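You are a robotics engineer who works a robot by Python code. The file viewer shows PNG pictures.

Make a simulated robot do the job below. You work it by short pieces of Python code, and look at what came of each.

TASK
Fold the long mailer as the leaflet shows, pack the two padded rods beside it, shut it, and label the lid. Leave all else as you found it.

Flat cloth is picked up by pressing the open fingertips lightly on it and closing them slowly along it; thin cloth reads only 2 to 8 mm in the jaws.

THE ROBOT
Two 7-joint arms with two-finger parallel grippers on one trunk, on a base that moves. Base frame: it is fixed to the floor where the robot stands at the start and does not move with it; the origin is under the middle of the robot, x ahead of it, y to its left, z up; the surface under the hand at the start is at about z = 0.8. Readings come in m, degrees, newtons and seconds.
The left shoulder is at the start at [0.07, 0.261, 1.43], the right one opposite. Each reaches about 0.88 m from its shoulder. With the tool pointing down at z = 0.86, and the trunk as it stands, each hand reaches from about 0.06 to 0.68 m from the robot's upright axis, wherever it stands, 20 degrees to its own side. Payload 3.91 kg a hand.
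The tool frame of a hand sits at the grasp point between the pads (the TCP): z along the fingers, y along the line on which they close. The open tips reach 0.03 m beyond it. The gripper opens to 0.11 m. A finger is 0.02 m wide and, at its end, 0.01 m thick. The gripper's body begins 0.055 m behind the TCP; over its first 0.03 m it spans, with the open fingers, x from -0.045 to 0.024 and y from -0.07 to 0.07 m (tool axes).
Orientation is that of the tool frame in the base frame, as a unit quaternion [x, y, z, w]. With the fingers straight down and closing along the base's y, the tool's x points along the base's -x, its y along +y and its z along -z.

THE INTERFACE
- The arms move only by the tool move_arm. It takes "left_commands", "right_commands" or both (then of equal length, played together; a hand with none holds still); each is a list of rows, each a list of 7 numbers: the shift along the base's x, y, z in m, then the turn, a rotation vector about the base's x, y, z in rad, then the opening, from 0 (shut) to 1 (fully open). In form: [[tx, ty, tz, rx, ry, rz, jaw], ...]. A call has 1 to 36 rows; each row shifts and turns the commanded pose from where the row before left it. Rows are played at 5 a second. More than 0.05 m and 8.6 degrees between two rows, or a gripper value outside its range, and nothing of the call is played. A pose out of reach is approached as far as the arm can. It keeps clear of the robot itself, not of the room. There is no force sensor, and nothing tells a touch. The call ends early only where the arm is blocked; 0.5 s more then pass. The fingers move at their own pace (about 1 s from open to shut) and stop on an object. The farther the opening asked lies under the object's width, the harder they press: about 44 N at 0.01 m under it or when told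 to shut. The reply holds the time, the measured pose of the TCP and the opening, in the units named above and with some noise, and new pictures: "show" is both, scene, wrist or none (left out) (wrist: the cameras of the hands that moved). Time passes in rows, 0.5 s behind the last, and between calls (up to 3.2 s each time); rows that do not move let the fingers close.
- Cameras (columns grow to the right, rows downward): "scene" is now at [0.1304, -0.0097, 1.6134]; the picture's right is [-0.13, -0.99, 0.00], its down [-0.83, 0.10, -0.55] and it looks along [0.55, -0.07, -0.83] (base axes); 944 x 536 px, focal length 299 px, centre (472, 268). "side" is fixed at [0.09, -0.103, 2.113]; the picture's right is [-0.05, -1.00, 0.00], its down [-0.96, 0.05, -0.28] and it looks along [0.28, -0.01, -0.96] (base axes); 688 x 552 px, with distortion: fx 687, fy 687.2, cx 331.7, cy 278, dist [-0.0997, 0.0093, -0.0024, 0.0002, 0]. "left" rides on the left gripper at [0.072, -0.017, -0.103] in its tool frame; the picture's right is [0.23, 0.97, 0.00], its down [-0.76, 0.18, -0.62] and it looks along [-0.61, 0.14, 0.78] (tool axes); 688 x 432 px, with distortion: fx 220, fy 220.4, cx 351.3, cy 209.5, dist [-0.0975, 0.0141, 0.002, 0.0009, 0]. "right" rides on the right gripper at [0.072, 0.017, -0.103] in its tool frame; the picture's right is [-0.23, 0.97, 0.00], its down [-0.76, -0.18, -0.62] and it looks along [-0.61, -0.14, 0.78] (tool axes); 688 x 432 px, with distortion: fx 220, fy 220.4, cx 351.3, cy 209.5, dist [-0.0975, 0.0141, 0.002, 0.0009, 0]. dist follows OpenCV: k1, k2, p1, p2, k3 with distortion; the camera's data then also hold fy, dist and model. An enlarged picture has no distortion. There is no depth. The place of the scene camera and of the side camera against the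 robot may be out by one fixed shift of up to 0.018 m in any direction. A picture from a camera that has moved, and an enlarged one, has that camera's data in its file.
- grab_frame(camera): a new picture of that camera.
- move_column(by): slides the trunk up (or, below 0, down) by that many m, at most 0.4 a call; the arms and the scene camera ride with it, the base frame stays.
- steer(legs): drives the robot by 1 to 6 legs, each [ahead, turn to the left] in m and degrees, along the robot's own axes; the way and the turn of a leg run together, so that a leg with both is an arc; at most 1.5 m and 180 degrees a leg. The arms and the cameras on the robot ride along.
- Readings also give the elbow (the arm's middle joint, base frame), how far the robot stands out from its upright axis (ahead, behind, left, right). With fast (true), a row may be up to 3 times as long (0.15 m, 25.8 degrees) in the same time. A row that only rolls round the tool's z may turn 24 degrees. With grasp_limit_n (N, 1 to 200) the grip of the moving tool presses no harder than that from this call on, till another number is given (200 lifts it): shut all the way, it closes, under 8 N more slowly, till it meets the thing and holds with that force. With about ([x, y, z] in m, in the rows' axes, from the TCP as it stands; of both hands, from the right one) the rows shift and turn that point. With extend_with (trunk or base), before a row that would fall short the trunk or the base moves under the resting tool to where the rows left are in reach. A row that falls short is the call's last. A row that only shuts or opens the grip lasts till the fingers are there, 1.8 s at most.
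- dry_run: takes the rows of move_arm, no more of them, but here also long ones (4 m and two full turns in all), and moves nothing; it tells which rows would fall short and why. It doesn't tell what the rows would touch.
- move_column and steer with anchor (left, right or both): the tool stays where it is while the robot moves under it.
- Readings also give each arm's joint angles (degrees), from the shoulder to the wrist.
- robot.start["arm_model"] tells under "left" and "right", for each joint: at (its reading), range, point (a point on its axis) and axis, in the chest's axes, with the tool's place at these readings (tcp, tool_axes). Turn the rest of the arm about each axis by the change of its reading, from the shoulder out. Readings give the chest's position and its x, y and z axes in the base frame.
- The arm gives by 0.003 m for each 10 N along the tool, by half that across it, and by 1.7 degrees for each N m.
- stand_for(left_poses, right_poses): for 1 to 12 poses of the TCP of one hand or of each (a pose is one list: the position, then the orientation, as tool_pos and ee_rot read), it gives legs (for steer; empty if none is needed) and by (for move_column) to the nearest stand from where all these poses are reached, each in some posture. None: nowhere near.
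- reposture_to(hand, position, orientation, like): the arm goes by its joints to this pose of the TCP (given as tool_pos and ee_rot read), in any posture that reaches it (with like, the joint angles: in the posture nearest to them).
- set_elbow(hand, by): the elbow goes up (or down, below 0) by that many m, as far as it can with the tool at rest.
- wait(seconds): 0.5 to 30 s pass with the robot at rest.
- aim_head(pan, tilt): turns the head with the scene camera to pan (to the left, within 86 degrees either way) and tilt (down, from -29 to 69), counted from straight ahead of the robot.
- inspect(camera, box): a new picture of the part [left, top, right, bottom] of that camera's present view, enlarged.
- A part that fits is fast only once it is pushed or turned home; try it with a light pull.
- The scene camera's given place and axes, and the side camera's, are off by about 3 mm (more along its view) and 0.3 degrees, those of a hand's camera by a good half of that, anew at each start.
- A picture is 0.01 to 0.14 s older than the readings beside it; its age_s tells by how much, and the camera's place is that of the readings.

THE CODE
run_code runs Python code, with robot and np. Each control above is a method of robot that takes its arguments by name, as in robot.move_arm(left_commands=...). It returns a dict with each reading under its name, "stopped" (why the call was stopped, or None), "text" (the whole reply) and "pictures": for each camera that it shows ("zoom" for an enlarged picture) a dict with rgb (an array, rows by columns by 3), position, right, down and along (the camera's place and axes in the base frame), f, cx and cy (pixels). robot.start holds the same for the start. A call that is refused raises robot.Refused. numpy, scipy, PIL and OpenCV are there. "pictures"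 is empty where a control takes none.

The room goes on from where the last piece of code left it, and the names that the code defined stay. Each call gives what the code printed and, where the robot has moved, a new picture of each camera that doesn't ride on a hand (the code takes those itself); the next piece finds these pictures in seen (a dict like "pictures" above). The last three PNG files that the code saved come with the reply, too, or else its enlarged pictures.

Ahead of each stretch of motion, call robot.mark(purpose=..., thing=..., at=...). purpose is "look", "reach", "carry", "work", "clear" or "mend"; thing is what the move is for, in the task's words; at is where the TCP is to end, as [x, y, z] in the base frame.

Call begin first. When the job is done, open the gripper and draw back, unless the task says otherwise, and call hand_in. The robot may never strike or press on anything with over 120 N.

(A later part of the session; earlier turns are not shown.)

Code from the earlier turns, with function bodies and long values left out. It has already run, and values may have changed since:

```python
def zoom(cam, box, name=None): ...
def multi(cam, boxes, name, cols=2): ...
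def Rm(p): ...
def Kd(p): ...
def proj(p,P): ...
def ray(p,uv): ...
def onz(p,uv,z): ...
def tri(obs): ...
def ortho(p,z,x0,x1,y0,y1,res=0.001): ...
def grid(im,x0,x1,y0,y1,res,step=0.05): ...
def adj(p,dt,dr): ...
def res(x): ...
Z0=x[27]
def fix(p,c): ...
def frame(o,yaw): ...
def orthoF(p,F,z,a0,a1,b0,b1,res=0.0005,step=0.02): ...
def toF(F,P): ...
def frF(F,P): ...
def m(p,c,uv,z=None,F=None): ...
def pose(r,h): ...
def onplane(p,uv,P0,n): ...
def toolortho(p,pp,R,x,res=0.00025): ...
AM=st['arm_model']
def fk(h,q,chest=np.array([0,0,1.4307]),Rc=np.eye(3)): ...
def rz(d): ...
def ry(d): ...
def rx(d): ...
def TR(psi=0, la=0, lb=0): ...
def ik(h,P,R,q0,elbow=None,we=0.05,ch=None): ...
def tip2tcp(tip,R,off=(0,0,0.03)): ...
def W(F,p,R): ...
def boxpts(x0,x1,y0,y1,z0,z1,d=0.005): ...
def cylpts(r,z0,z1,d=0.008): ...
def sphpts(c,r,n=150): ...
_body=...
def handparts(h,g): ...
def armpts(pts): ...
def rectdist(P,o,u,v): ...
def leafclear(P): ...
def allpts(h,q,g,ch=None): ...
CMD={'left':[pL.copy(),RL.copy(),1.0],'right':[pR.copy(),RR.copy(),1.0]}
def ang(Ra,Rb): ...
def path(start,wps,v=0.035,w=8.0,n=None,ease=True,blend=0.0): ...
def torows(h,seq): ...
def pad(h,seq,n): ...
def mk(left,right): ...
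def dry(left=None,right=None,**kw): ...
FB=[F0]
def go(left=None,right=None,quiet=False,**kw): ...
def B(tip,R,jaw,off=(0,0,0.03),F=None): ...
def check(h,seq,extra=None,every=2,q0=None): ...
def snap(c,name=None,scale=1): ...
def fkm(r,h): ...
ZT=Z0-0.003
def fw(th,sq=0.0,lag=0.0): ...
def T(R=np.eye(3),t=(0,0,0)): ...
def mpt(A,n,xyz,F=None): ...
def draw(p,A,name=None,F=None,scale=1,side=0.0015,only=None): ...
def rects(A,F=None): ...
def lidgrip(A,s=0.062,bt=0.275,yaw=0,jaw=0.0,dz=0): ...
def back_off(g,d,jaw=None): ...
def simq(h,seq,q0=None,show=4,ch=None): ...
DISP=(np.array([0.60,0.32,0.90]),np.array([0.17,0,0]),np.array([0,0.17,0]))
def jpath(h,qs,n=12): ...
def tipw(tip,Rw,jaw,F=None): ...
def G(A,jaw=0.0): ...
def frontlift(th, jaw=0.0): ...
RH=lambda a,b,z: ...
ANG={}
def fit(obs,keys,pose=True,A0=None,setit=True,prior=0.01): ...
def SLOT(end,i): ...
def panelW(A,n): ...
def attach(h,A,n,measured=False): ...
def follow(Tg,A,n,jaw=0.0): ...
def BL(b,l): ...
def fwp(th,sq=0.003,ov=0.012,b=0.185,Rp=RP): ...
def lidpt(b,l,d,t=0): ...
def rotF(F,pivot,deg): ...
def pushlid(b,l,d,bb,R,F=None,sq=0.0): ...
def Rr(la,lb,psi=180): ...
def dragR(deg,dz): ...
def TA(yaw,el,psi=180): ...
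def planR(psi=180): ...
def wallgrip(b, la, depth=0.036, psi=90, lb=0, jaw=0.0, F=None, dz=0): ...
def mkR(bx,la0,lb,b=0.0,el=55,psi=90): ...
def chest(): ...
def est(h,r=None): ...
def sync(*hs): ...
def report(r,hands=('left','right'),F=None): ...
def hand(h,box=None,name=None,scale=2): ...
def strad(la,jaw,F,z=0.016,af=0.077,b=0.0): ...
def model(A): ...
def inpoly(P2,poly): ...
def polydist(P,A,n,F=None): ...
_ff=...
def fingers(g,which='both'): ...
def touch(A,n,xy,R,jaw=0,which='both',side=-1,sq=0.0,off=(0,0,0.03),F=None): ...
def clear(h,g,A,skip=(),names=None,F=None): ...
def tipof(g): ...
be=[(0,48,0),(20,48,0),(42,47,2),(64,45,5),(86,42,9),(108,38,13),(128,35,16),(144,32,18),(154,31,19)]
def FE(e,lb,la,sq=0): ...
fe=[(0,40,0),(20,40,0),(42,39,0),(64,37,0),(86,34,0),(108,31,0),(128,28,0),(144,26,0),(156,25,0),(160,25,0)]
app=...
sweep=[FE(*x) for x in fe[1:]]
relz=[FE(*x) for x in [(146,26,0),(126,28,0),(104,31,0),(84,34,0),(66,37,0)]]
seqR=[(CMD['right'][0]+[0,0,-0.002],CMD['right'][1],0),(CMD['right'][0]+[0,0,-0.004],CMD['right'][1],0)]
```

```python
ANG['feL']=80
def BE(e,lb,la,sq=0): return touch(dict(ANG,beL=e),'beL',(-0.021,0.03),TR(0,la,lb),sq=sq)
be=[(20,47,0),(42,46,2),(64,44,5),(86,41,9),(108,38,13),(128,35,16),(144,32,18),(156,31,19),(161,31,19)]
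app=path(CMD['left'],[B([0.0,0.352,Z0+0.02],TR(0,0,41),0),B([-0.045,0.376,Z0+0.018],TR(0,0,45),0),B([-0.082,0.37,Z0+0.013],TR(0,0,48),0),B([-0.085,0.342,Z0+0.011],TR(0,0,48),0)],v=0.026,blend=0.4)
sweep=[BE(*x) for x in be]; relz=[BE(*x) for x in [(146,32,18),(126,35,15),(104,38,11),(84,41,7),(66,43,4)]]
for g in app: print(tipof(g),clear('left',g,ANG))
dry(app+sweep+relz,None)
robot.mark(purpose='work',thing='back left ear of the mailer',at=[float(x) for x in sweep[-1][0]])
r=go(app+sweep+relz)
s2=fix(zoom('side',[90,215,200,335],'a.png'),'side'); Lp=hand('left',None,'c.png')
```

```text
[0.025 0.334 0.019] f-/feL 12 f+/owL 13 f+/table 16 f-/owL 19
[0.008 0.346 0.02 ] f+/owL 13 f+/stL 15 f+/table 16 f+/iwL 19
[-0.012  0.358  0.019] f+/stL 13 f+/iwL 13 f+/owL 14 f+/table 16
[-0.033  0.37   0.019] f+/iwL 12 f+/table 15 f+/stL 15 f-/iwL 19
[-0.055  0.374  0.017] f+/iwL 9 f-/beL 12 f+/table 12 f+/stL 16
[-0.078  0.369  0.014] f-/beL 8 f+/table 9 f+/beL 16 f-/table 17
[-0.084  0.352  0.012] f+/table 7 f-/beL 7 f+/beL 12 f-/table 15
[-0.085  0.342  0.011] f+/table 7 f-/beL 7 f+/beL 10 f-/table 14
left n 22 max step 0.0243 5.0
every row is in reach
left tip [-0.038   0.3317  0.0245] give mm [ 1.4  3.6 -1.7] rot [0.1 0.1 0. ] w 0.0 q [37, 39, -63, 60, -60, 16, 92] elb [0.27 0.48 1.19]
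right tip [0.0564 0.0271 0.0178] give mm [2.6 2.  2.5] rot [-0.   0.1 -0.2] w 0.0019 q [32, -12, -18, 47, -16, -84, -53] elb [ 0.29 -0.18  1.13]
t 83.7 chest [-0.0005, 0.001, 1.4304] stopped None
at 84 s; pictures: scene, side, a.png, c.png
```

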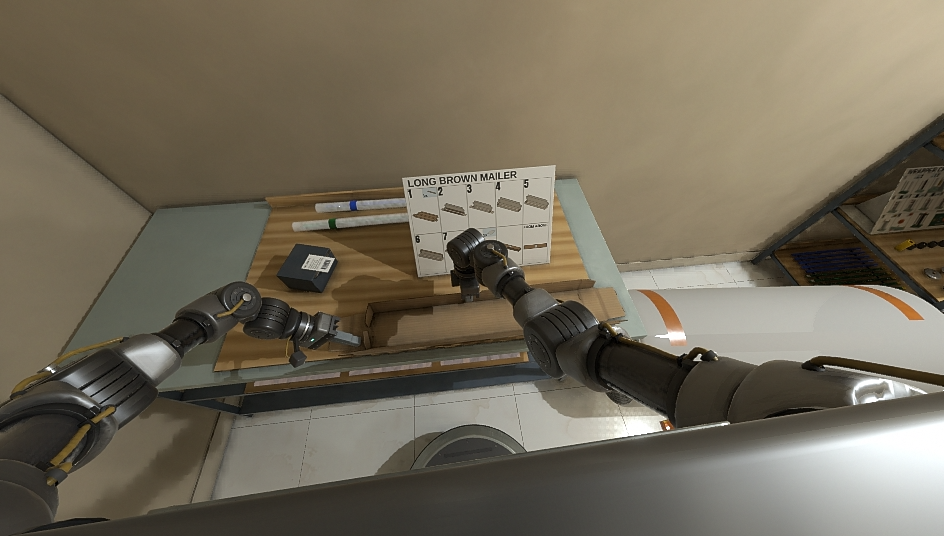

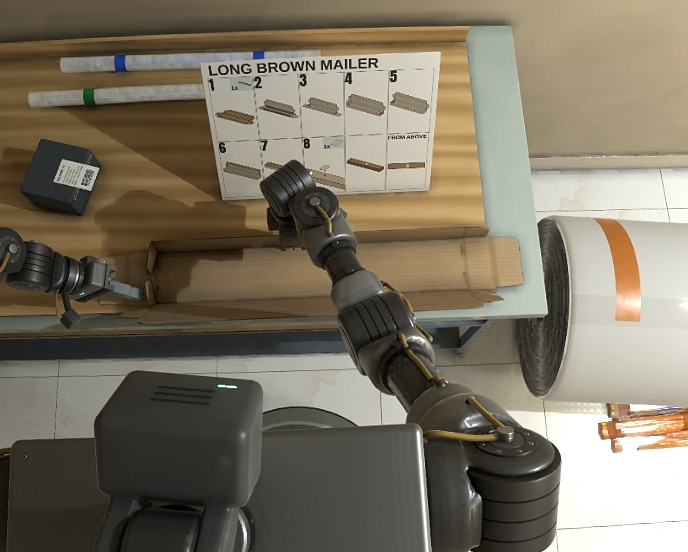

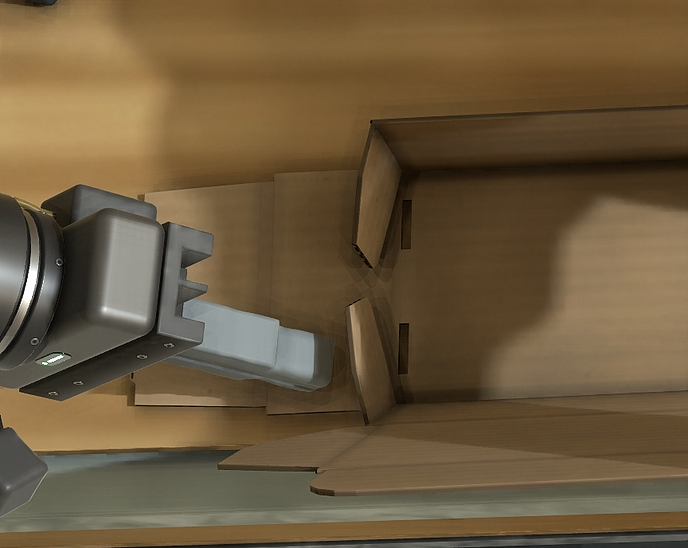

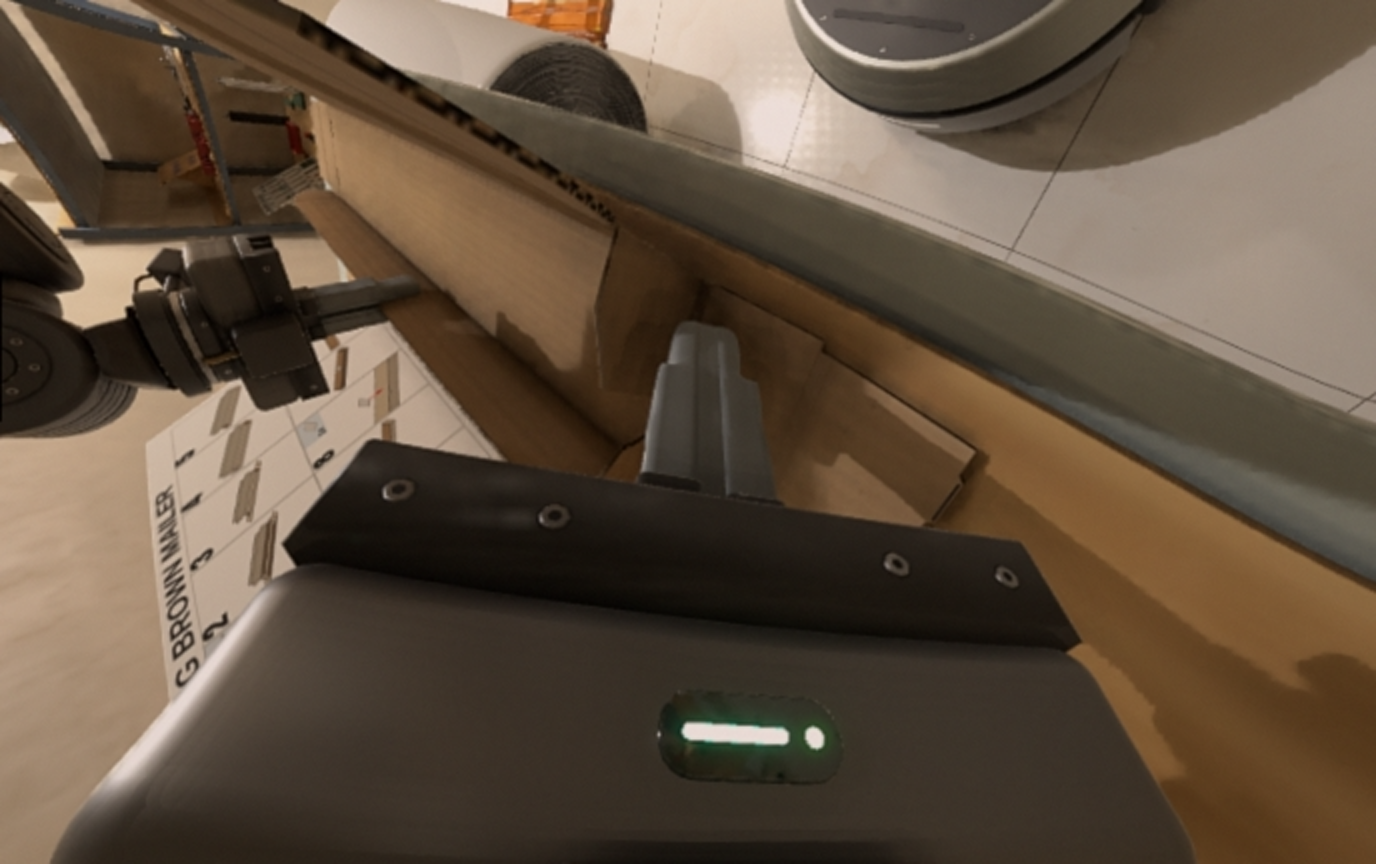

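```python
s3=fix(zoom('side',[440,200,550,340],'b.png'),'side')
o=[(s2,(407,200),*SLOT('L',0)),(s2,(406,249),*SLOT('L',1)),(s2,(404,323.5),*SLOT('L',2)),(s2,(402.5,374),*SLOT('L',3)),
   (s2,(372,122),'front',(.0525,.305,0)),(s2,(218,466),'sfL',(-.084,.043,0)),(s2,(353,245),'feL',(.035,.049,0)),(s2,(372,266),'feL',(.008,.049,0)),(s2,(347,307),'beL',(-.035,.049,0)),(s2,(365,298),'beL',(-.008,.049,0)),(s2,(367,424),'back',(-.053,.305,0)),(Lp,(615/2,228/2),'back',(-.053,.305,0)),(Lp,(600/2,388/2),'beL',(-.035,.049,0))]
OBS=o
```

```text
at 84 s; pictures: b.png
```

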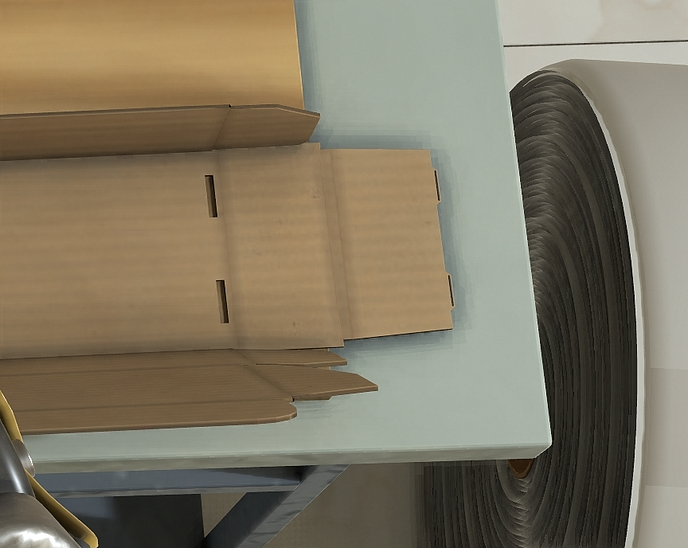

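```python
o=OBS+[(s3,(209.5,175.5),*SLOT('R',0)),(s3,(213.5,217),*SLOT('R',1)),(s3,(221,280.5),*SLOT('R',2)),(s3,(225,323),*SLOT('R',3)),(s3,(230,106),'front',(.0525,-.305,0)),(s3,(377,388),'sfR',(-.084,-.043,0)),(s3,(346,362),'beR',(-.035,-.049,0))]
A,Fx=fit(o,['front','back','lid','feL','beL'],A0=dict(ANG,beL=80))
print([ (mpt(ANG,'beL',p)[2]-Z0+0.0015).round(4) for p in((-.0505,0,0),(-.0495,.025,0),(-.035,.049,0))])
```

```text
shift mm [1.4 0.3] yaw -0.3 {'front': 84.7, 'back': 65.7, 'lid': 1.8, 'feL': 79.3, 'beL': 81.5} res mm [0.3 0.2 0.4 0.5 0.3 0.3 1.  0.7 0.8 0.4 1.7 1.2 1.6 0.4 0.5 0.4 0.3 0.8 0.3 2.7]
[np.float64(0.046), np.float64(0.0553), np.float64(0.0518)]
at 84 s; pictures: none, as the robot has not moved
```

```python
def STR(ap,b,z,yaw=0,lb=58,jaw=1.0,F=None):
    # left hand astride the walls; (ap,b,z) is the tip of the back pad
    R=rz(yaw)@TR(90,0,lb); s=-np.sign(R[0,1])
    return B([ap,b,Z0+z],R,jaw,(0,s*0.055,0.03),F)
print(TR(90,0,58).round(2), (rz(13)@TR(90,0,58))[:,2])
rng=np.random.default_rng(0)
def iks(h,g,ch=None,n=14):
    out=[]; rg=np.array(AM[h]['range'])
    for k in range(n):
        q0=np.array([rng.uniform(10,60),rng.uniform(0,45),rng.uniform(-90,70),rng.uniform(20,80),rng.uniform(-80,0),rng.uniform(-90,40),rng.uniform(-170,170)])
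        q,e,er,pts=ik(h,g[0],g[1],q0,ch=ch)
        if e<0.001 and er<0.3: out.append((float(np.minimum(q-rg[:,0],rg[:,1]-q).min()),q.round(0).astype(int).tolist(),pts[3].round(2).tolist()))
    return sorted(out,reverse=True)
for dz in (0,-0.06,-0.12):
    ch=(np.array([0,0,1.4305+dz]),np.eye(3))
    for g,nm in ((STR(-0.08,0.29,0.04,13),'in'),(STR(-0.055,0.277,0.009),'end')):
        print(dz,nm,iks('left',g,ch)[:4])
```

```text
[[-0.   -1.    0.  ]
 [-0.53  0.   -0.85]
 [ 0.85 -0.   -0.53]] [ 0.1908 -0.8263 -0.5299]
0 in [(4.791432295405372, [17, 25, -5, 52, -79, -3, 163], [0.2, 0.42, 1.11]), (2.053076433202932, [17, 30, -19, 56, -70, 8, 170], [0.2, 0.44, 1.12]), (1.7614632987076533, [17, 23, 1, 50, -82, -9, 160], [0.2, 0.41, 1.11]), (1.0001951681818468, [24, 40, -51, 65, -46, 24, -171], [0.21, 0.49, 1.16])]
0 end [(28.33513125470546, [48, 31, -110, 46, -5, 51, -144], [0.31, 0.43, 1.19]), (27.082365156552356, [48, 31, -109, 46, -7, 51, -145], [0.31, 0.43, 1.19]), (22.41838870016048, [41, -1, 67, 25, 54, -91, -7], [0.33, 0.28, 1.15]), (18.455764586715958, [46, 30, -102, 45, -17, 51, -154], [0.31, 0.43, 1.19])]
-0.06 in [(35.085093147336494, [51, 52, -106, 85, -2, 26, -137], [0.26, 0.54, 1.2]), (23.44440268215476, [36, 52, -78, 84, -23, 25, -149], [0.23, 0.54, 1.17]), (19.631156348529032, [32, 51, -68, 83, -30, 23, -152], [0.22, 0.54, 1.16]), (13.638524880808689, [25, 48, -54, 82, -40, 21, -158], [0.2, 0.53, 1.13])]
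-0.06 end [(15.796344113727315, [48, 40, -93, 63, -28, 40, -156], [0.3, 0.48, 1.16]), (3.9969561232960586, [34, 27, -32, 40, -80, 11, 161], [0.29, 0.42, 1.1]), (3.606577315377308, [35, 30, -44, 46, -73, 20, 168], [0.28, 0.43, 1.11]), (2.225237638466666, [34, 26, -29, 38, -82, 8, 159], [0.29, 0.41, 1.1])]
-0.12 in [(21.455537433779824, [25, 54, -50, 93, -42, 17, -151], [0.19, 0.55, 1.1]), (14.969218157080803, [17, 47, -31, 91, -57, 12, -157], [0.18, 0.53, 1.06])]
-0.12 end [(30.94135775298676, [61, 46, -109, 78, -14, 37, -141], [0.31, 0.51, 1.16]), (18.077902345522233, [50, 46, -85, 76, -35, 34, -154], [0.29, 0.51, 1.13]), (11.75722333044149, [44, 45, -73, 74, -45, 31, -160], [0.28, 0.51, 1.11]), (8.612601655116066, [42, 44, -67, 73, -51, 29, -163], [0.27, 0.5, 1.1])]
at 84 s; pictures: none, as the robot has not moved
```

```python
import inspect as _i
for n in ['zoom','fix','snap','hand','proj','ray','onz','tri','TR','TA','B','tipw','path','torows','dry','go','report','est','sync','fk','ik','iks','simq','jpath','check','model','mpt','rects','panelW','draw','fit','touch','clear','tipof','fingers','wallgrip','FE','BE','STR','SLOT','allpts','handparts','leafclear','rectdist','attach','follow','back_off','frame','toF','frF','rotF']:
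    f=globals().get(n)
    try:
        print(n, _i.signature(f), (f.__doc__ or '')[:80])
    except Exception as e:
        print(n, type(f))
print(ANG)
print(FB[0])
print(CMD)
s=robot.grab_frame(camera='scene'); d=robot.grab_frame(camera='side')
from PIL import Image
Image.fromarray(s['pictures']['scene']['rgb']).save('s.png')
Image.fromarray(d['pictures']['side']['rgb']).save('d.png')
print(s['text'][:1500])
```

```text
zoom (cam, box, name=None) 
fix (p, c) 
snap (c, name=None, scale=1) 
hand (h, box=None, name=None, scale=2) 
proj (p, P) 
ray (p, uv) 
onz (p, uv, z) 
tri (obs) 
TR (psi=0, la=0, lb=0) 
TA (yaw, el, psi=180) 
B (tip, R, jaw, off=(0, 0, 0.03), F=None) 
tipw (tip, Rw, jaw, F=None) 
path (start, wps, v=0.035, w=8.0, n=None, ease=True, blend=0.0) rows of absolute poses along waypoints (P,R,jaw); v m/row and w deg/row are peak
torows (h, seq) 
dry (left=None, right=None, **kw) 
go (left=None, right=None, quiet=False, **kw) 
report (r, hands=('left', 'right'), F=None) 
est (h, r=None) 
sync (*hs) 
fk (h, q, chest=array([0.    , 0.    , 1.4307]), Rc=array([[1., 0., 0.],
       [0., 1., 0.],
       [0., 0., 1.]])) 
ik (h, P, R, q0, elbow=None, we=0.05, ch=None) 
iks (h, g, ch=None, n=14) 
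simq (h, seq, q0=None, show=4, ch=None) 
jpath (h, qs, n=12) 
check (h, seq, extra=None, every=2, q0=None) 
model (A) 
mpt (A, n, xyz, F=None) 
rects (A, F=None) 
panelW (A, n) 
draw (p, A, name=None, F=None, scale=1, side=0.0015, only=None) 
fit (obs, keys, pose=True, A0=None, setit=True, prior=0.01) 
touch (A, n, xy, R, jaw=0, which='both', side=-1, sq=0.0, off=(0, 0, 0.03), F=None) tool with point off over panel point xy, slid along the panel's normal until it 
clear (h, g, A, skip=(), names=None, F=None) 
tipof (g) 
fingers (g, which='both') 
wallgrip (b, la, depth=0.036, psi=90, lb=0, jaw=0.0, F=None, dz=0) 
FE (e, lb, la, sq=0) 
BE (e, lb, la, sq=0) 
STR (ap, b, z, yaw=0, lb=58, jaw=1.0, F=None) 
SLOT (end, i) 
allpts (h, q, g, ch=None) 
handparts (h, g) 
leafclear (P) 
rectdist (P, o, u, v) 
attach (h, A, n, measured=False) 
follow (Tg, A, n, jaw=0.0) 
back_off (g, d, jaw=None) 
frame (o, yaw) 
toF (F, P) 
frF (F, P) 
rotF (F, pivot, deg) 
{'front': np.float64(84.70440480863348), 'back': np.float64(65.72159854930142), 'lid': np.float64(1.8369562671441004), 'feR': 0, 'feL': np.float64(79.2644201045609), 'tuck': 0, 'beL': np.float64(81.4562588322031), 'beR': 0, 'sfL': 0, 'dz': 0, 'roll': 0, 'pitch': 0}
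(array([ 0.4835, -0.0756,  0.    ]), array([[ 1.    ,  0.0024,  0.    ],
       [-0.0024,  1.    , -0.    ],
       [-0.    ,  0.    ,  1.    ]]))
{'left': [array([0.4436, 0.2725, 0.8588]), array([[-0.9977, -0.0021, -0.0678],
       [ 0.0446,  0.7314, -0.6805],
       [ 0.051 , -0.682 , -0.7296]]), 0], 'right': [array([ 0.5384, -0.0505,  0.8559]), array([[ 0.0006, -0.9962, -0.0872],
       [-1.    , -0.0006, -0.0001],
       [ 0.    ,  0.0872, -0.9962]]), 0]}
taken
at 84 s; pictures: s.png, d.png
```

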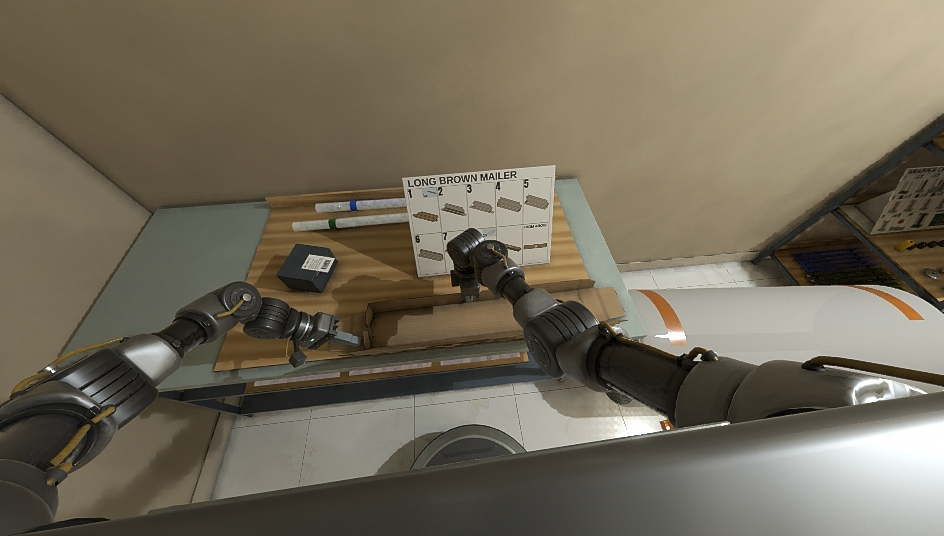

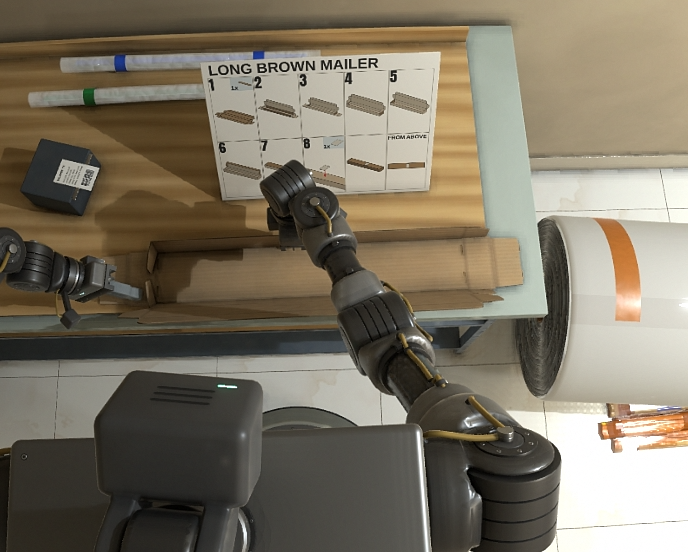

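```python
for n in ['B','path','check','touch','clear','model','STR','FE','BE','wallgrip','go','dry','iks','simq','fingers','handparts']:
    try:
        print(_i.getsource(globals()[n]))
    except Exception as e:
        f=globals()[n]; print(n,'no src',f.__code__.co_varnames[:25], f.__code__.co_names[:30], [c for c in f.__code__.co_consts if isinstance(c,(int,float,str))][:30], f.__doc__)
z1=zoom('side',[90,215,200,335],'z1'); z2=zoom('side',[440,200,550,340],'z2'); hl=hand('left',None,'hl')
```

```text
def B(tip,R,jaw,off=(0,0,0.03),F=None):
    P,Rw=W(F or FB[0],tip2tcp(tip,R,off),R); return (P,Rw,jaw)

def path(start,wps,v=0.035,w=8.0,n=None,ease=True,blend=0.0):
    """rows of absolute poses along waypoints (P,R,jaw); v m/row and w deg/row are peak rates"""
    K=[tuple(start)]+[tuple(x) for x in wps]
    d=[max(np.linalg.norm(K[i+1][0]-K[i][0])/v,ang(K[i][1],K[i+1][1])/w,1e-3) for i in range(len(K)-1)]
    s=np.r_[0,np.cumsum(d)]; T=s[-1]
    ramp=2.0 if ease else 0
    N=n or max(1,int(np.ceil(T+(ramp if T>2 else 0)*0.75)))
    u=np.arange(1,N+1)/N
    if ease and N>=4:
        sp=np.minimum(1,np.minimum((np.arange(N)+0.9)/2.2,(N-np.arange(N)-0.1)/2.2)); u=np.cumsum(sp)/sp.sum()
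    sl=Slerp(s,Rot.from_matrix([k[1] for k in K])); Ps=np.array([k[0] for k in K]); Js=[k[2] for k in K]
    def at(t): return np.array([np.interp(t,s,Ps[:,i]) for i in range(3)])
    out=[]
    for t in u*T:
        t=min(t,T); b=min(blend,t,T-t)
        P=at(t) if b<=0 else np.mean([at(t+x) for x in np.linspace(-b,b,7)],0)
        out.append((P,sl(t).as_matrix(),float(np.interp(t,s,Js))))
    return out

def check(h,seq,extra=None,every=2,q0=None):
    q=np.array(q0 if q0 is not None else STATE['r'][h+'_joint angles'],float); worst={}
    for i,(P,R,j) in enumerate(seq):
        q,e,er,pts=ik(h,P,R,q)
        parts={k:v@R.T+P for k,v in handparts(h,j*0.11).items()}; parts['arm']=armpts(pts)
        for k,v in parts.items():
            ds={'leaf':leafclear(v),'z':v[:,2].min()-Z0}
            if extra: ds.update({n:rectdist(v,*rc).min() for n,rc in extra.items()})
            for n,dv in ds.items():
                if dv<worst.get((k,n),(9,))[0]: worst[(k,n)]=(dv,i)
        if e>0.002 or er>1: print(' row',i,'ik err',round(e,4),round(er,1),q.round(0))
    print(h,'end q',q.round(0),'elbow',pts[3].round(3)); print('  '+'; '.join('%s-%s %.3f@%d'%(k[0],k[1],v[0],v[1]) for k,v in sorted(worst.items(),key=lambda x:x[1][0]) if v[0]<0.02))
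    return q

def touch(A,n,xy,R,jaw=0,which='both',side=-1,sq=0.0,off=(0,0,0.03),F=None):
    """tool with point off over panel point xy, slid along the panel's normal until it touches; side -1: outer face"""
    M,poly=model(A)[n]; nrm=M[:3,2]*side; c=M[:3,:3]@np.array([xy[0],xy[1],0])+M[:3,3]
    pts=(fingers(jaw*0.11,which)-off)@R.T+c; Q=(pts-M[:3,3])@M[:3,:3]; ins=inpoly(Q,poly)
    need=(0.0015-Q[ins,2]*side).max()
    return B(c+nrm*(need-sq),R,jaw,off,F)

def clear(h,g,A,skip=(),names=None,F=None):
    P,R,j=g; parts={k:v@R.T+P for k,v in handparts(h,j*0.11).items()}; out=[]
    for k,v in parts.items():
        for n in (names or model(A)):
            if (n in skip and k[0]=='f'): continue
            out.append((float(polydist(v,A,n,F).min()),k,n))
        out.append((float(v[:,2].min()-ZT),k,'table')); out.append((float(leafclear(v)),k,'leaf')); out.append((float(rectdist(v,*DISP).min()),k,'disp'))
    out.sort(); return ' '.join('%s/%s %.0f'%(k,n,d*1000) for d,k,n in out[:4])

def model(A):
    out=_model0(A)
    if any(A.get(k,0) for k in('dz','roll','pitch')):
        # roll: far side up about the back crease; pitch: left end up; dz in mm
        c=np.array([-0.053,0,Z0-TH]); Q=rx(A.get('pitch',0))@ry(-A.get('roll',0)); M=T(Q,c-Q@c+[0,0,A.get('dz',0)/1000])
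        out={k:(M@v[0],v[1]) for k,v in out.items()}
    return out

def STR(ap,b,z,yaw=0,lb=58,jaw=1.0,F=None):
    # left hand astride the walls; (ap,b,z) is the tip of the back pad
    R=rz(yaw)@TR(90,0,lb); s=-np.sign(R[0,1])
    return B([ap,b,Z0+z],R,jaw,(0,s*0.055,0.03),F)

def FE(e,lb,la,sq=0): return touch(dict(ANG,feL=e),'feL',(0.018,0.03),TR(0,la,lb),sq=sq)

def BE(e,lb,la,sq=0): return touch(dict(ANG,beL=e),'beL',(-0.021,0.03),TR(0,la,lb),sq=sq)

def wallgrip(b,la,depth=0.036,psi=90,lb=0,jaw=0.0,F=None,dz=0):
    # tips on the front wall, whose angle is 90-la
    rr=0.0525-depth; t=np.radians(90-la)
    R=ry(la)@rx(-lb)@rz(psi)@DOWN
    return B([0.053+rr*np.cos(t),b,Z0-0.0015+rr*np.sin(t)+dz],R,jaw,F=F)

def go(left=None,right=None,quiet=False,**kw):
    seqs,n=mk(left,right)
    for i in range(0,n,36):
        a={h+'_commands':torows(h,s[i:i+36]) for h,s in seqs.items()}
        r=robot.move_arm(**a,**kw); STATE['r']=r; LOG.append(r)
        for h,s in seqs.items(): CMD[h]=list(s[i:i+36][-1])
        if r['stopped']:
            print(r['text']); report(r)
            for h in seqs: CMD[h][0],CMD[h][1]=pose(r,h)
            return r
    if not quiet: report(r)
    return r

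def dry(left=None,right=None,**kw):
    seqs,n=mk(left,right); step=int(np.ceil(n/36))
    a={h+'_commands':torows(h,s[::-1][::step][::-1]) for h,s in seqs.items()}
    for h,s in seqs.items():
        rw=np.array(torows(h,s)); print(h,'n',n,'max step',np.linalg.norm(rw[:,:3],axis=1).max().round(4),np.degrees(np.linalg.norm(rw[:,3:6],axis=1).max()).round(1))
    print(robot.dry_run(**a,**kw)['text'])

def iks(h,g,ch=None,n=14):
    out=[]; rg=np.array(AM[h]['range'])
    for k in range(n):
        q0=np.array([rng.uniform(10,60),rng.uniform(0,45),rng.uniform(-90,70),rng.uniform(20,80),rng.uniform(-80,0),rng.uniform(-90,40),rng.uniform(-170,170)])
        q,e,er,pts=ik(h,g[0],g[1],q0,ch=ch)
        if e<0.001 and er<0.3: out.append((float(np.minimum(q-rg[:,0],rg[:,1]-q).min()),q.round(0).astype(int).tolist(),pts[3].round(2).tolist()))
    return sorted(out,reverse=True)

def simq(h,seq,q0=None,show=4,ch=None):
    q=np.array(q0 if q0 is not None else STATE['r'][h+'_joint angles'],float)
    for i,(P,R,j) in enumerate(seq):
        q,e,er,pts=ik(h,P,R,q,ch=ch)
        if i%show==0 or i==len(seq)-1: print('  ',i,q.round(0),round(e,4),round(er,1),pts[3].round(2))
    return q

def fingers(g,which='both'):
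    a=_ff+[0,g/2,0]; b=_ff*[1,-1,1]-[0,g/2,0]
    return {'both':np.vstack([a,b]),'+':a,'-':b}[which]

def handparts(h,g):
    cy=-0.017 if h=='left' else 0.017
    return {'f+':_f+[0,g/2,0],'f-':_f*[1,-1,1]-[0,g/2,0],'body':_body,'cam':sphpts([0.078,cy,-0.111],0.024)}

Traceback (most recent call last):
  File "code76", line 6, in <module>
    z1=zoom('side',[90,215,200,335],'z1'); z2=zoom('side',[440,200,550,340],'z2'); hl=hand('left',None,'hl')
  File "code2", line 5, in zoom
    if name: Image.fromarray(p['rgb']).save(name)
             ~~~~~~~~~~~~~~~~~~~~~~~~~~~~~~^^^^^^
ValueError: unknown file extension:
at 84 s; pictures: 212_zoom.png
```

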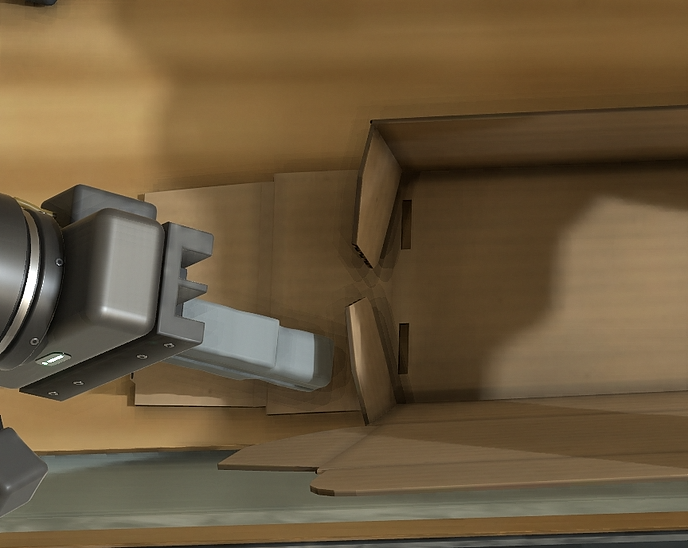

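```python
print(AM['left']['range'] , AM['right']['range'])
z2=zoom('side',[440,200,550,340],'z2.png'); hl=hand('left',None,'hl.png'); hr=hand('right',None,'hr.png')
```

```text
[[-66.0, 170.0], [-23.0, 147.0], [-147.0, 147.0], [2.0, 144.0], [-84.0, 84.0], [-115.0, 115.0], [-172.0, 172.0]] [[-66.0, 170.0], [-23.0, 147.0], [-147.0, 147.0], [2.0, 144.0], [-84.0, 84.0], [-115.0, 115.0], [-172.0, 172.0]]
at 84 s; pictures: z2.png, hl.png, hr.png
```

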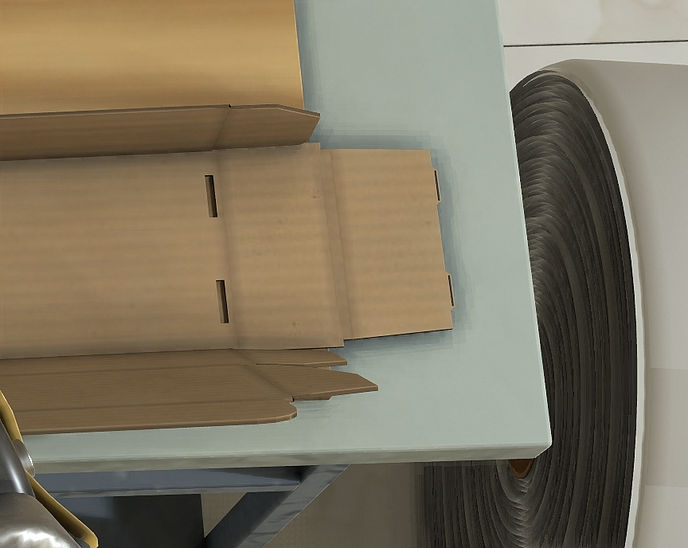

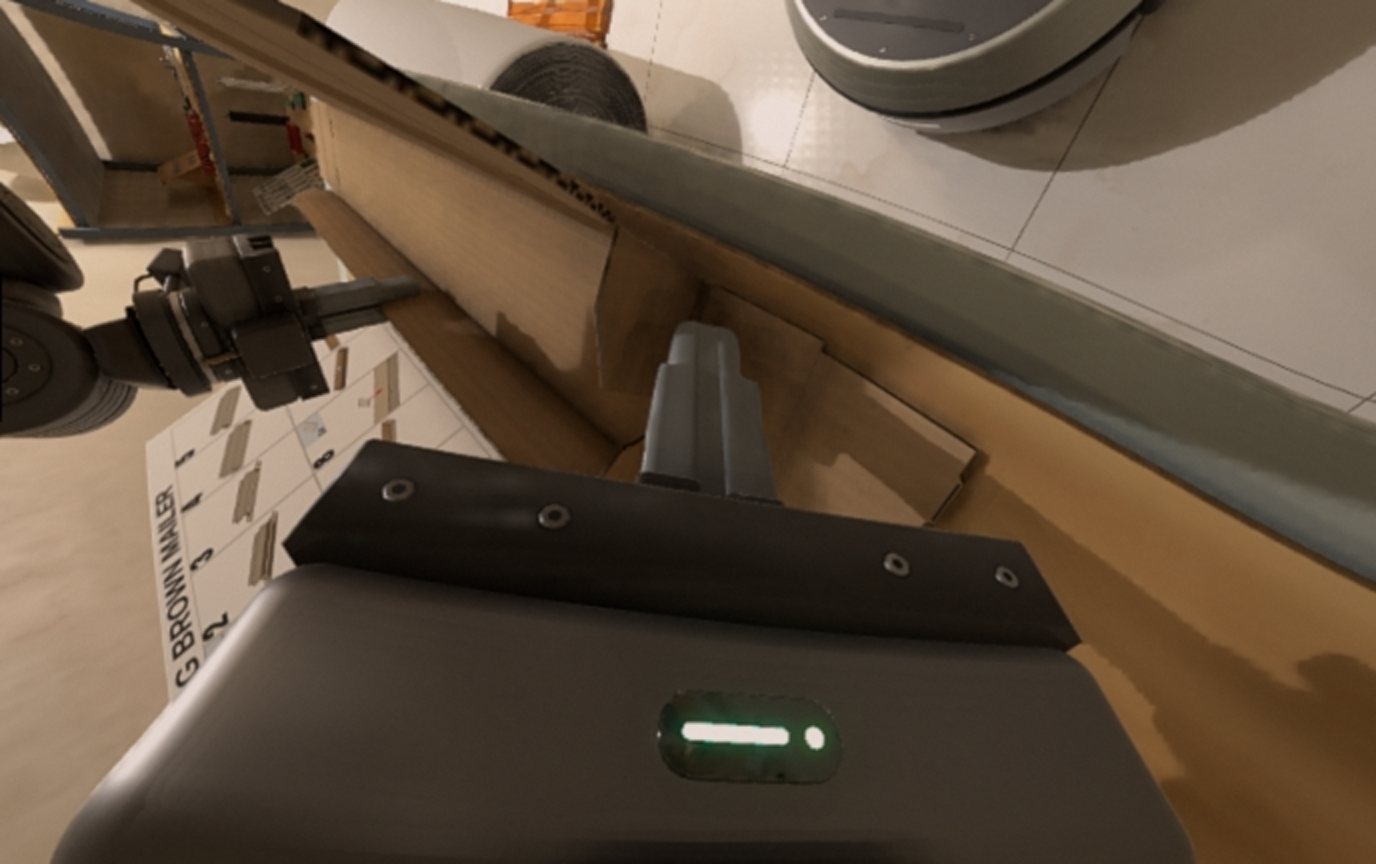

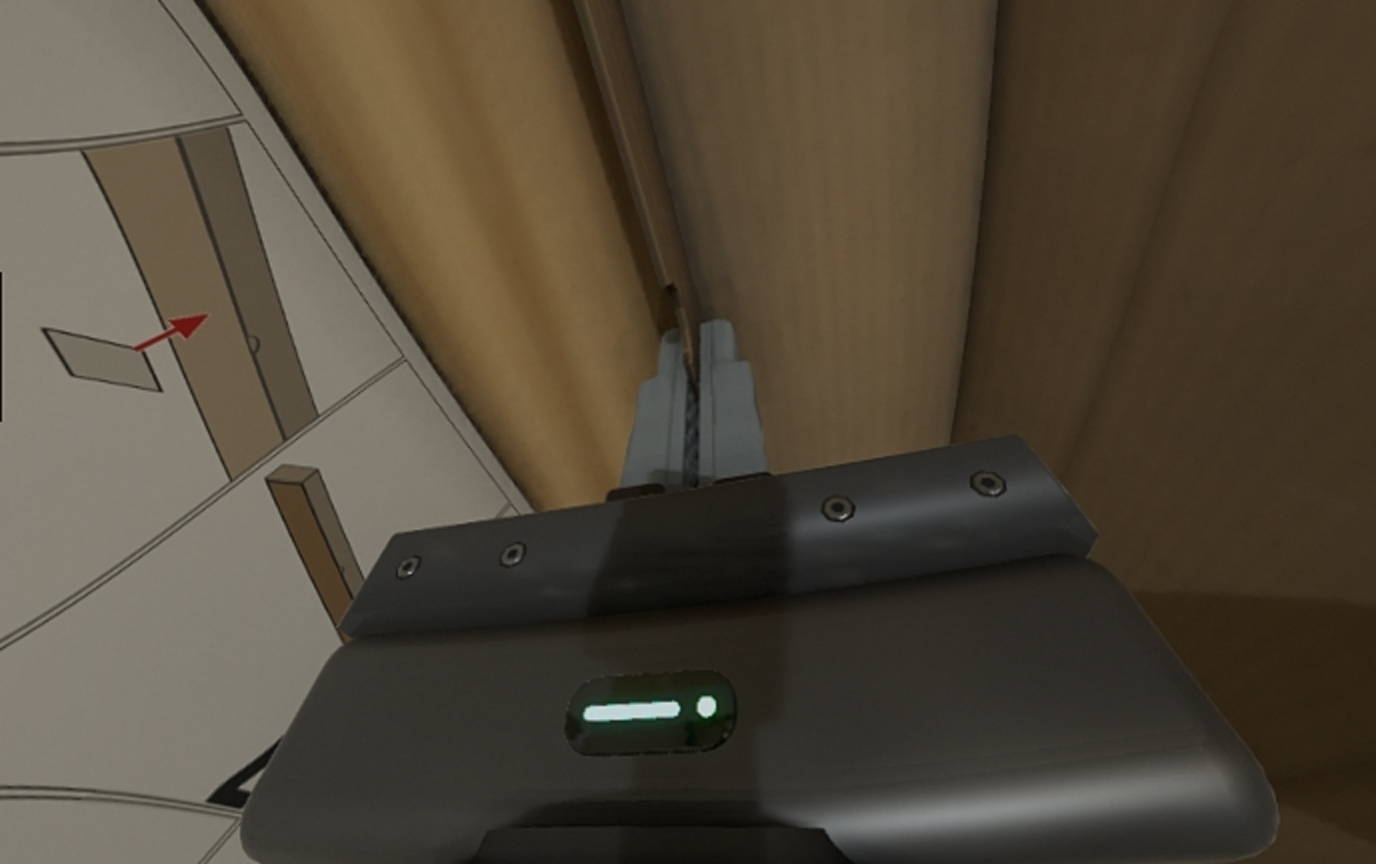

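```python
print(_body.min(0),_body.max(0))
for zz in np.unique(_body[:,2].round(3)): 
    m=np.abs(_body[:,2]-zz)<6e-4; print(zz,_body[m,0].min().round(3),_body[m,0].max().round(3),_body[m,1].max().round(3),end=' | ')
print()
c0,Rc0=chest(); print(c0)
KP={'left':{'L2':STR(-0.055,0.277,0.009),'L1':STR(-0.08,0.29,0.04,13),'L3':B([0.015,0.43,Z0+0.003],TR(180,0,45),0),'L4':B([0.015,0.305,Z0+0.02],TR(180,0,0),0)},
 'right':{'R1':B([0,-0.345,Z0+0.022],TR(90,10,-25),1),'R2':B([0,-0.275,Z0+0.018],TR(90,10,0),.5),'R3':B([0.015,-0.43,Z0-0.005],TR(180,0,-45),0),'R4':B([0.015,-0.305,Z0+0.02],TR(180,0,0),0)}}
for dz in (0,-0.08,-0.15):
    print('dz',dz)
    for h in KP:
        for k,g in KP[h].items():
            s=iks(h,g,ch=(c0+[0,0,dz],Rc0),n=10); print('  ',k,[(round(x[0]),x[1],x[2]) for x in s[:2]])
```

```text
[-0.0578 -0.06   -0.2478] [ 0.0578  0.06   -0.055 ]
-0.248 -0.004 0.008 -0.001 | -0.247 -0.007 0.008 0.008 | -0.246 -0.016 0.013 0.01 | -0.245 -0.011 0.013 0.018 | -0.244 -0.019 0.02 0.01 | -0.243 -0.022 0.009 0.021 | -0.242 -0.012 0.024 0.022 | -0.241 -0.028 0.023 0.015 | -0.24 -0.021 0.018 0.029 | -0.239 -0.024 0.031 0.02 | -0.238 -0.032 0.019 0.026 | -0.237 -0.015 0.029 0.033 | -0.236 -0.033 0.033 0.013 | -0.235 -0.031 0.016 0.035 | -0.234 -0.023 0.037 0.03 | -0.233 -0.039 0.029 0.026 | -0.232 -0.025 0.029 0.04 | -0.231 -0.034 0.04 0.023 | -0.23 -0.04 0.02 0.037 | -0.229 -0.018 0.039 0.039 | -0.228 -0.043 0.038 0.021 | -0.227 -0.035 0.025 0.044 | -0.226 -0.035 0.045 0.033 | -0.225 -0.046 0.03 0.035 | -0.224 -0.024 0.038 0.046 | -0.223 -0.043 0.046 0.021 | -0.222 -0.043 0.018 0.045 | -0.221 -0.043 0.047 0.042 | -0.22 -0.05 0.04 0.03 | -0.219 -0.05 0.034 0.05 | -0.218 -0.04 0.051 0.031 | -0.217 -0.05 0.028 0.043 | -0.216 -0.05 0.046 0.049 | -0.215 -0.05 0.048 0.022 |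 -0.214 -0.05 0.026 0.052 | -0.213 -0.044 0.053 0.041 | -0.212 -0.054 0.038 0.038 | -0.211 -0.054 0.041 0.054 | -0.21 -0.047 0.053 0.028 | -0.209 -0.047 0.023 0.05 | -0.208 -0.051 0.052 0.049 | -0.207 -0.055 0.047 0.049 | -0.206 -0.055 0.034 0.056 | -0.205 -0.041 0.056 0.038 | -0.204 -0.041 0.034 0.045 | -0.203 -0.056 0.048 0.055 | -0.202 -0.052 0.053 0.055 | -0.201 -0.052 0.024 0.054 | -0.2 -0.049 0.056 0.047 | -0.199 -0.033 0.044 0.047 | -0.198 -0.057 0.041 0.057 | -0.197 -0.037 0.057 0.057 | -0.196 -0.047 0.029 0.05 | -0.195 -0.055 0.052 0.053 | -0.194 -0.022 0.051 0.053 | -0.193 -0.056 0.031 0.057 | -0.192 -0.046 0.058 0.057 | -0.191 -0.039 0.039 0.043 | -0.19 -0.058 0.046 0.057 | -0.189 -0.031 0.056 0.057 | -0.188 -0.051 0.022 0.054 | -0.187 -0.052 0.055 0.054 | -0.186 -0.029 0.047 0.05 | -0.185 -0.057 0.047 0.033 | -0.184 -0.041 0.058 0.058 | -0.183 -0.044 0.033 0.047 | -0.182 -0.056 0.05 0.047 | -0.181 -0.024 0.053 0.055 | -0.18 -0.054 0.053 0.022 | -0.179 -0.048 0.056 0.055 | -0.178 -0.035 0.056 0.045 | -0.177 -0.057 0.042 0.038 | -0.176 -0.034 0.055 0.056 | -0.175 -0.047 0.055 0.03 | -0.174 -0.052 0.052 0.05 | -0.173 -0.024 0.052 0.05 | -0.172 -0.054 0.048 0.028 | -0.171 -0.042 0.055 0.054 | -0.17 -0.039 0.055 0.038 | -0.169 -0.054 0.044 0.042 | -0.168 -0.026 0.044 0.052 | -0.167 -0.048 0.051 0.022 | -0.166 -0.047 0.051 0.05 | -0.165 -0.029 0.051 0.044 | -0.164 -0.052 0.041 0.032 | -0.163 -0.034 0.035 0.051 | -0.162 -0.041 0.051 0.03 | -0.161 -0.048 0.045 0.043 | -0.16 -0.018 0.045 0.046 | -0.159 -0.047 0.044 0.021 | -0.158 -0.039 0.025 0.047 | -0.157 -0.031 0.048 0.036 | -0.156 -0.047 0.033 0.034 | -0.155 -0.026 0.036 0.046 | -0.154 -0.04 0.044 0.022 | -0.153 -0.041 0.018 0.041 | -0.152 -0.021 0.042 0.038 | -0.151 -0.042 0.036 0.024 | -0.15 -0.043 0.043 0.043 |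 -0.149 -0.031 0.041 0.027 | -0.148 -0.039 0.024 0.032 | -0.147 -0.017 0.033 0.037 | -0.146 -0.035 0.035 0.014 | -0.145 -0.031 0.016 0.035 | -0.144 -0.031 0.035 0.028 | -0.143 -0.033 0.026 0.022 | -0.142 -0.02 0.024 0.032 | -0.141 -0.043 0.043 0.043 | -0.14 -0.027 0.014 0.026 | -0.139 -0.027 0.026 0.025 | -0.138 -0.024 0.023 0.012 | -0.137 -0.017 0.013 0.023 | -0.136 -0.017 0.021 0.015 | -0.135 -0.017 0.012 0.014 | -0.134 -0.017 0.013 0.014 | -0.133 -0.043 0.043 0.043 | -0.132 -0.043 0.043 0.043 | -0.124 -0.043 0.043 0.043 | -0.115 -0.045 0.043 0.06 | -0.108 -0.045 0.03 0.06 | -0.1 -0.045 0.03 0.06 | -0.092 -0.045 0.03 0.06 | -0.085 -0.045 0.03 0.06 | -0.079 -0.045 0.024 0.06 | -0.073 -0.045 0.024 0.06 | -0.067 -0.045 0.024 0.06 | -0.061 -0.045 0.024 0.06 | -0.055 -0.045 0.024 0.06 | 
[-0.0005  0.001   1.4304]
dz 0
   L2 [(20, [46, 30, -103, 45, -15, 51, -152], [0.31, 0.43, 1.19]), (17, [32, 6, 69, 19, -57, -86, 92], [0.28, 0.33, 1.12])]
   L1 [(28, [41, 46, -97, 71, -7, 32, -144], [0.26, 0.51, 1.21]), (26, [40, 46, -93, 71, -10, 32, -146], [0.25, 0.51, 1.21])]
   L3 [(26, [52, 34, -121, 32, -5, 59, -54], [0.32, 0.45, 1.21]), (24, [50, 31, -111, 26, -26, 61, -72], [0.32, 0.43, 1.21])]
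   L4 [(26, [69, 21, -121, 73, -48, -9, -36], [0.4, 0.37, 1.29]), (17, [52, 25, -82, 68, -67, -28, -55], [0.35, 0.39, 1.21])]
   R1 [(27, [59, 32, -113, 29, -54, 44, 3], [0.35, -0.44, 1.25]), (27, [59, 32, -113, 29, -54, 44, 3], [0.35, -0.44, 1.25])]
   R2 [(16, [19, 5, 14, 69, -19, -99, -86], [0.22, -0.3, 1.08]), (16, [19, 5, 13, 69, -14, -99, -90], [0.22, -0.3, 1.08])]
   R3 []
   R4 [(25, [19, 3, 9, 71, 42, -90, 129], [0.22, -0.28, 1.08]), (25, [53, 40, -86, 66, -59, -17, -69], [0.32, -0.48, 1.25])]
dz -0.08
   L2 [(20, [51, 42, -96, 69, -25, 39, -152], [0.3, 0.49, 1.16]), (16, [48, 42, -89, 67, -32, 38, -156], [0.3, 0.49, 1.15])]
   L1 [(37, [54, 54, -108, 89, -2, 25, -135], [0.26, 0.55, 1.2]), (22, [33, 53, -68, 87, -30, 22, -150], [0.21, 0.55, 1.15])]
   L3 [(14, [49, 40, -69, 39, -70, 32, -102], [0.31, 0.48, 1.16]), (3, [49, 36, -57, 26, -81, 23, -115], [0.32, 0.46, 1.15])]
   L4 [(4, [21, 8, -30, 87, 56, -111, 151], [0.23, 0.3, 1.01]), (4, [16, 4, -16, 91, 28, -107, 168], [0.2, 0.28, 1.0])]
   R1 [(31, [71, 46, -115, 58, -53, 34, 15], [0.33, -0.51, 1.25]), (24, [68, 46, -106, 55, -60, 31, 10], [0.33, -0.51, 1.24])]
   R2 [(12, [83, -11, 133, 80, 48, 10, 109], [0.44, -0.21, 1.29]), (10, [66, 38, -94, 74, -74, -7, 35], [0.36, -0.47, 1.22])]
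   R3 []
   R4 [(7, [18, 12, -5, 85, 48, -108, 135], [0.21, -0.34, 1.01]), (6, [19, 14, -10, 83, 58, -109, 129], [0.22, -0.35, 1.01])]
dz -0.15
   L2 [(19, [49, 48, -78, 81, -41, 30, -153], [0.28, 0.52, 1.1]), (11, [41, 45, -60, 78, -55, 26, -161], [0.27, 0.51, 1.07])]
   L1 [(24, [24, 55, -44, 98, -46, 15, -148], [0.19, 0.56, 1.07]), (24, [24, 54, -43, 98, -47, 15, -148], [0.19, 0.56, 1.07])]
   L3 [(33, [60, 54, -89, 68, -51, 37, -75], [0.28, 0.55, 1.16]), (21, [54, 52, -74, 64, -63, 32, -83], [0.28, 0.54, 1.14])]
   L4 [(1, [69, 31, -87, 93, -83, -18, -30], [0.39, 0.43, 1.16]), (1, [69, 31, -87, 93, -83, -18, -30], [0.39, 0.43, 1.16])]
   R1 [(1, [63, 51, -75, 61, -83, 14, 4], [0.31, -0.53, 1.17]), (1, [63, 51, -75, 61, -83, 14, 4], [0.31, -0.53, 1.17])]
   R2 [(1, [72, 42, -91, 84, -83, -6, 42], [0.36, -0.49, 1.18]), (1, [72, 42, -91, 84, -83, -6, 42], [0.36, -0.49, 1.18])]
   R3 [(22, [67, 47, -125, 31, -34, 76, -79], [0.32, -0.52, 1.16]), (21, [68, 48, -126, 34, -30, 75, -75], [0.31, -0.52, 1.16])]
   R4 [(1, [63, 48, -75, 89, -83, -18, -53], [0.32, -0.52, 1.16]), (1, [63, 48, -75, 89, -83, -18, -53], [0.32, -0.52, 1.16])]
at 84 s; pictures: none, as the robot has not moved
```

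```python
def best(h,g,dz=0,dx=0,n=12,sel=None):
    s=iks(h,g,ch=(c0+[dx,0,dz],Rc0),n=n)
    if sel: s=[x for x in s if sel(x[1])]
    return [(round(x[0]),x[1],x[2]) for x in s[:2]]
for dz in (0,-0.04,-0.08):
    print('dz',dz)
    for la,lb in ((0,-33),(0,-38),(-12,-38),(-20,-38),(-20,-45)):
        print('  R3',la,lb,best('right',B([0.0,-0.412,Z0-0.005],TR(180,la,lb),0),dz))
    print('  R4',best('right',KP['right']['R4'],dz,n=20,sel=lambda q:q[2]<-30))
    print('  R2',best('right',KP['right']['R2'],dz,n=20,sel=lambda q:q[2]<-30))
    print('  L4',best('left',KP['left']['L4'],dz,n=20,sel=lambda q:q[2]<-30))
```

```text
dz 0
  R3 0 -33 []
  R3 0 -38 []
  R3 -12 -38 [(20, [43, 41, -113, 22, 2, 60, -58], [0.27, -0.49, 1.2]), (19, [43, 41, -108, 21, -8, 60, -67], [0.27, -0.48, 1.2])]
  R3 -20 -38 [(34, [41, 48, -104, 36, 2, 48, -62], [0.24, -0.52, 1.22]), (34, [39, 48, -97, 36, -8, 48, -72], [0.24, -0.52, 1.21])]
  R3 -20 -45 []
  R4 [(34, [63, 39, -108, 69, -50, -8, -59], [0.34, -0.47, 1.28]), (33, [63, 39, -107, 69, -51, -8, -59], [0.34, -0.47, 1.28])]
  R2 [(23, [62, 31, -105, 59, -61, -1, 30], [0.37, -0.43, 1.26]), (10, [52, 31, -77, 53, -74, -18, 17], [0.34, -0.43, 1.23])]
  L4 [(24, [59, 24, -99, 70, -60, -19, -47], [0.37, 0.39, 1.24]), (23, [58, 25, -96, 70, -61, -20, -49], [0.37, 0.39, 1.24])]
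dz -0.04
  R3 0 -33 [(28, [57, 42, -119, 30, -29, 58, -76], [0.31, -0.49, 1.21]), (27, [57, 42, -120, 31, -27, 57, -75], [0.31, -0.49, 1.22])]
  R3 0 -38 [(20, [53, 40, -127, 22, -4, 69, -56], [0.3, -0.48, 1.19]), (19, [53, 40, -128, 22, -3, 69, -55], [0.3, -0.48, 1.19])]
  R3 -12 -38 [(34, [47, 49, -92, 36, -35, 48, -88], [0.27, -0.52, 1.2]), (33, [46, 48, -90, 35, -38, 48, -91], [0.27, -0.52, 1.2])]
  R3 -20 -38 [(36, [33, 51, -59, 40, -48, 34, -105], [0.23, -0.54, 1.18]), (26, [33, 48, -50, 33, -58, 30, -115], [0.24, -0.52, 1.17])]
  R3 -20 -45 [(31, [39, 49, -81, 33, -30, 54, -88], [0.24, -0.53, 1.18]), (31, [39, 49, -81, 33, -31, 54, -89], [0.24, -0.53, 1.18])]
  R4 [(28, [65, 42, -103, 76, -56, -11, -57], [0.34, -0.49, 1.26]), (21, [59, 43, -90, 75, -63, -16, -62], [0.32, -0.49, 1.24])]
  R2 [(27, [72, 33, -118, 70, -57, 4, 40], [0.38, -0.44, 1.27]), (11, [59, 35, -89, 65, -73, -11, 28], [0.35, -0.45, 1.23])]
  L4 [(26, [74, 23, -121, 81, -51, -9, -32], [0.41, 0.39, 1.28]), (21, [64, 27, -100, 78, -63, -18, -41], [0.38, 0.4, 1.23])]
dz -0.08
  R3 0 -33 [(30, [59, 46, -104, 34, -54, 48, -95], [0.31, -0.51, 1.2]), (27, [59, 45, -102, 32, -57, 48, -98], [0.31, -0.5, 1.19])]
  R3 0 -38 [(29, [60, 44, -115, 31, -40, 61, -85], [0.31, -0.5, 1.19]), (25, [62, 47, -122, 38, -27, 61, -73], [0.31, -0.52, 1.2])]
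  R3 -12 -38 [(50, [52, 57, -96, 52, -31, 43, -80], [0.25, -0.56, 1.2]), (48, [53, 57, -99, 53, -28, 43, -78], [0.25, -0.56, 1.21])]
  R3 -20 -38 [(21, [26, 52, -34, 47, -63, 19, -111], [0.2, -0.55, 1.14]), (12, [25, 48, -21, 41, -72, 11, -120], [0.21, -0.54, 1.13])]
  R3 -20 -45 [(45, [37, 57, -72, 47, -38, 45, -90], [0.22, -0.56, 1.17]), (43, [47, 59, -104, 54, -2, 48, -62], [0.23, -0.57, 1.2])]
  R4 [(14, [60, 46, -84, 80, -70, -18, -59], [0.32, -0.51, 1.21]), (6, [52, 44, -68, 78, -78, -25, -64], [0.3, -0.5, 1.18])]
  R2 [(21, [75, 36, -113, 77, -63, 2, 42], [0.38, -0.46, 1.25]), (14, [70, 38, -102, 75, -70, -3, 38], [0.37, -0.47, 1.23])]
  L4 [(9, [62, 29, -88, 83, -75, -22, -40], [0.38, 0.42, 1.19]), (3, [23, 10, -34, 85, 66, -112, 146], [0.24, 0.31, 1.01])]
at 84 s; pictures: none, as the robot has not moved
```

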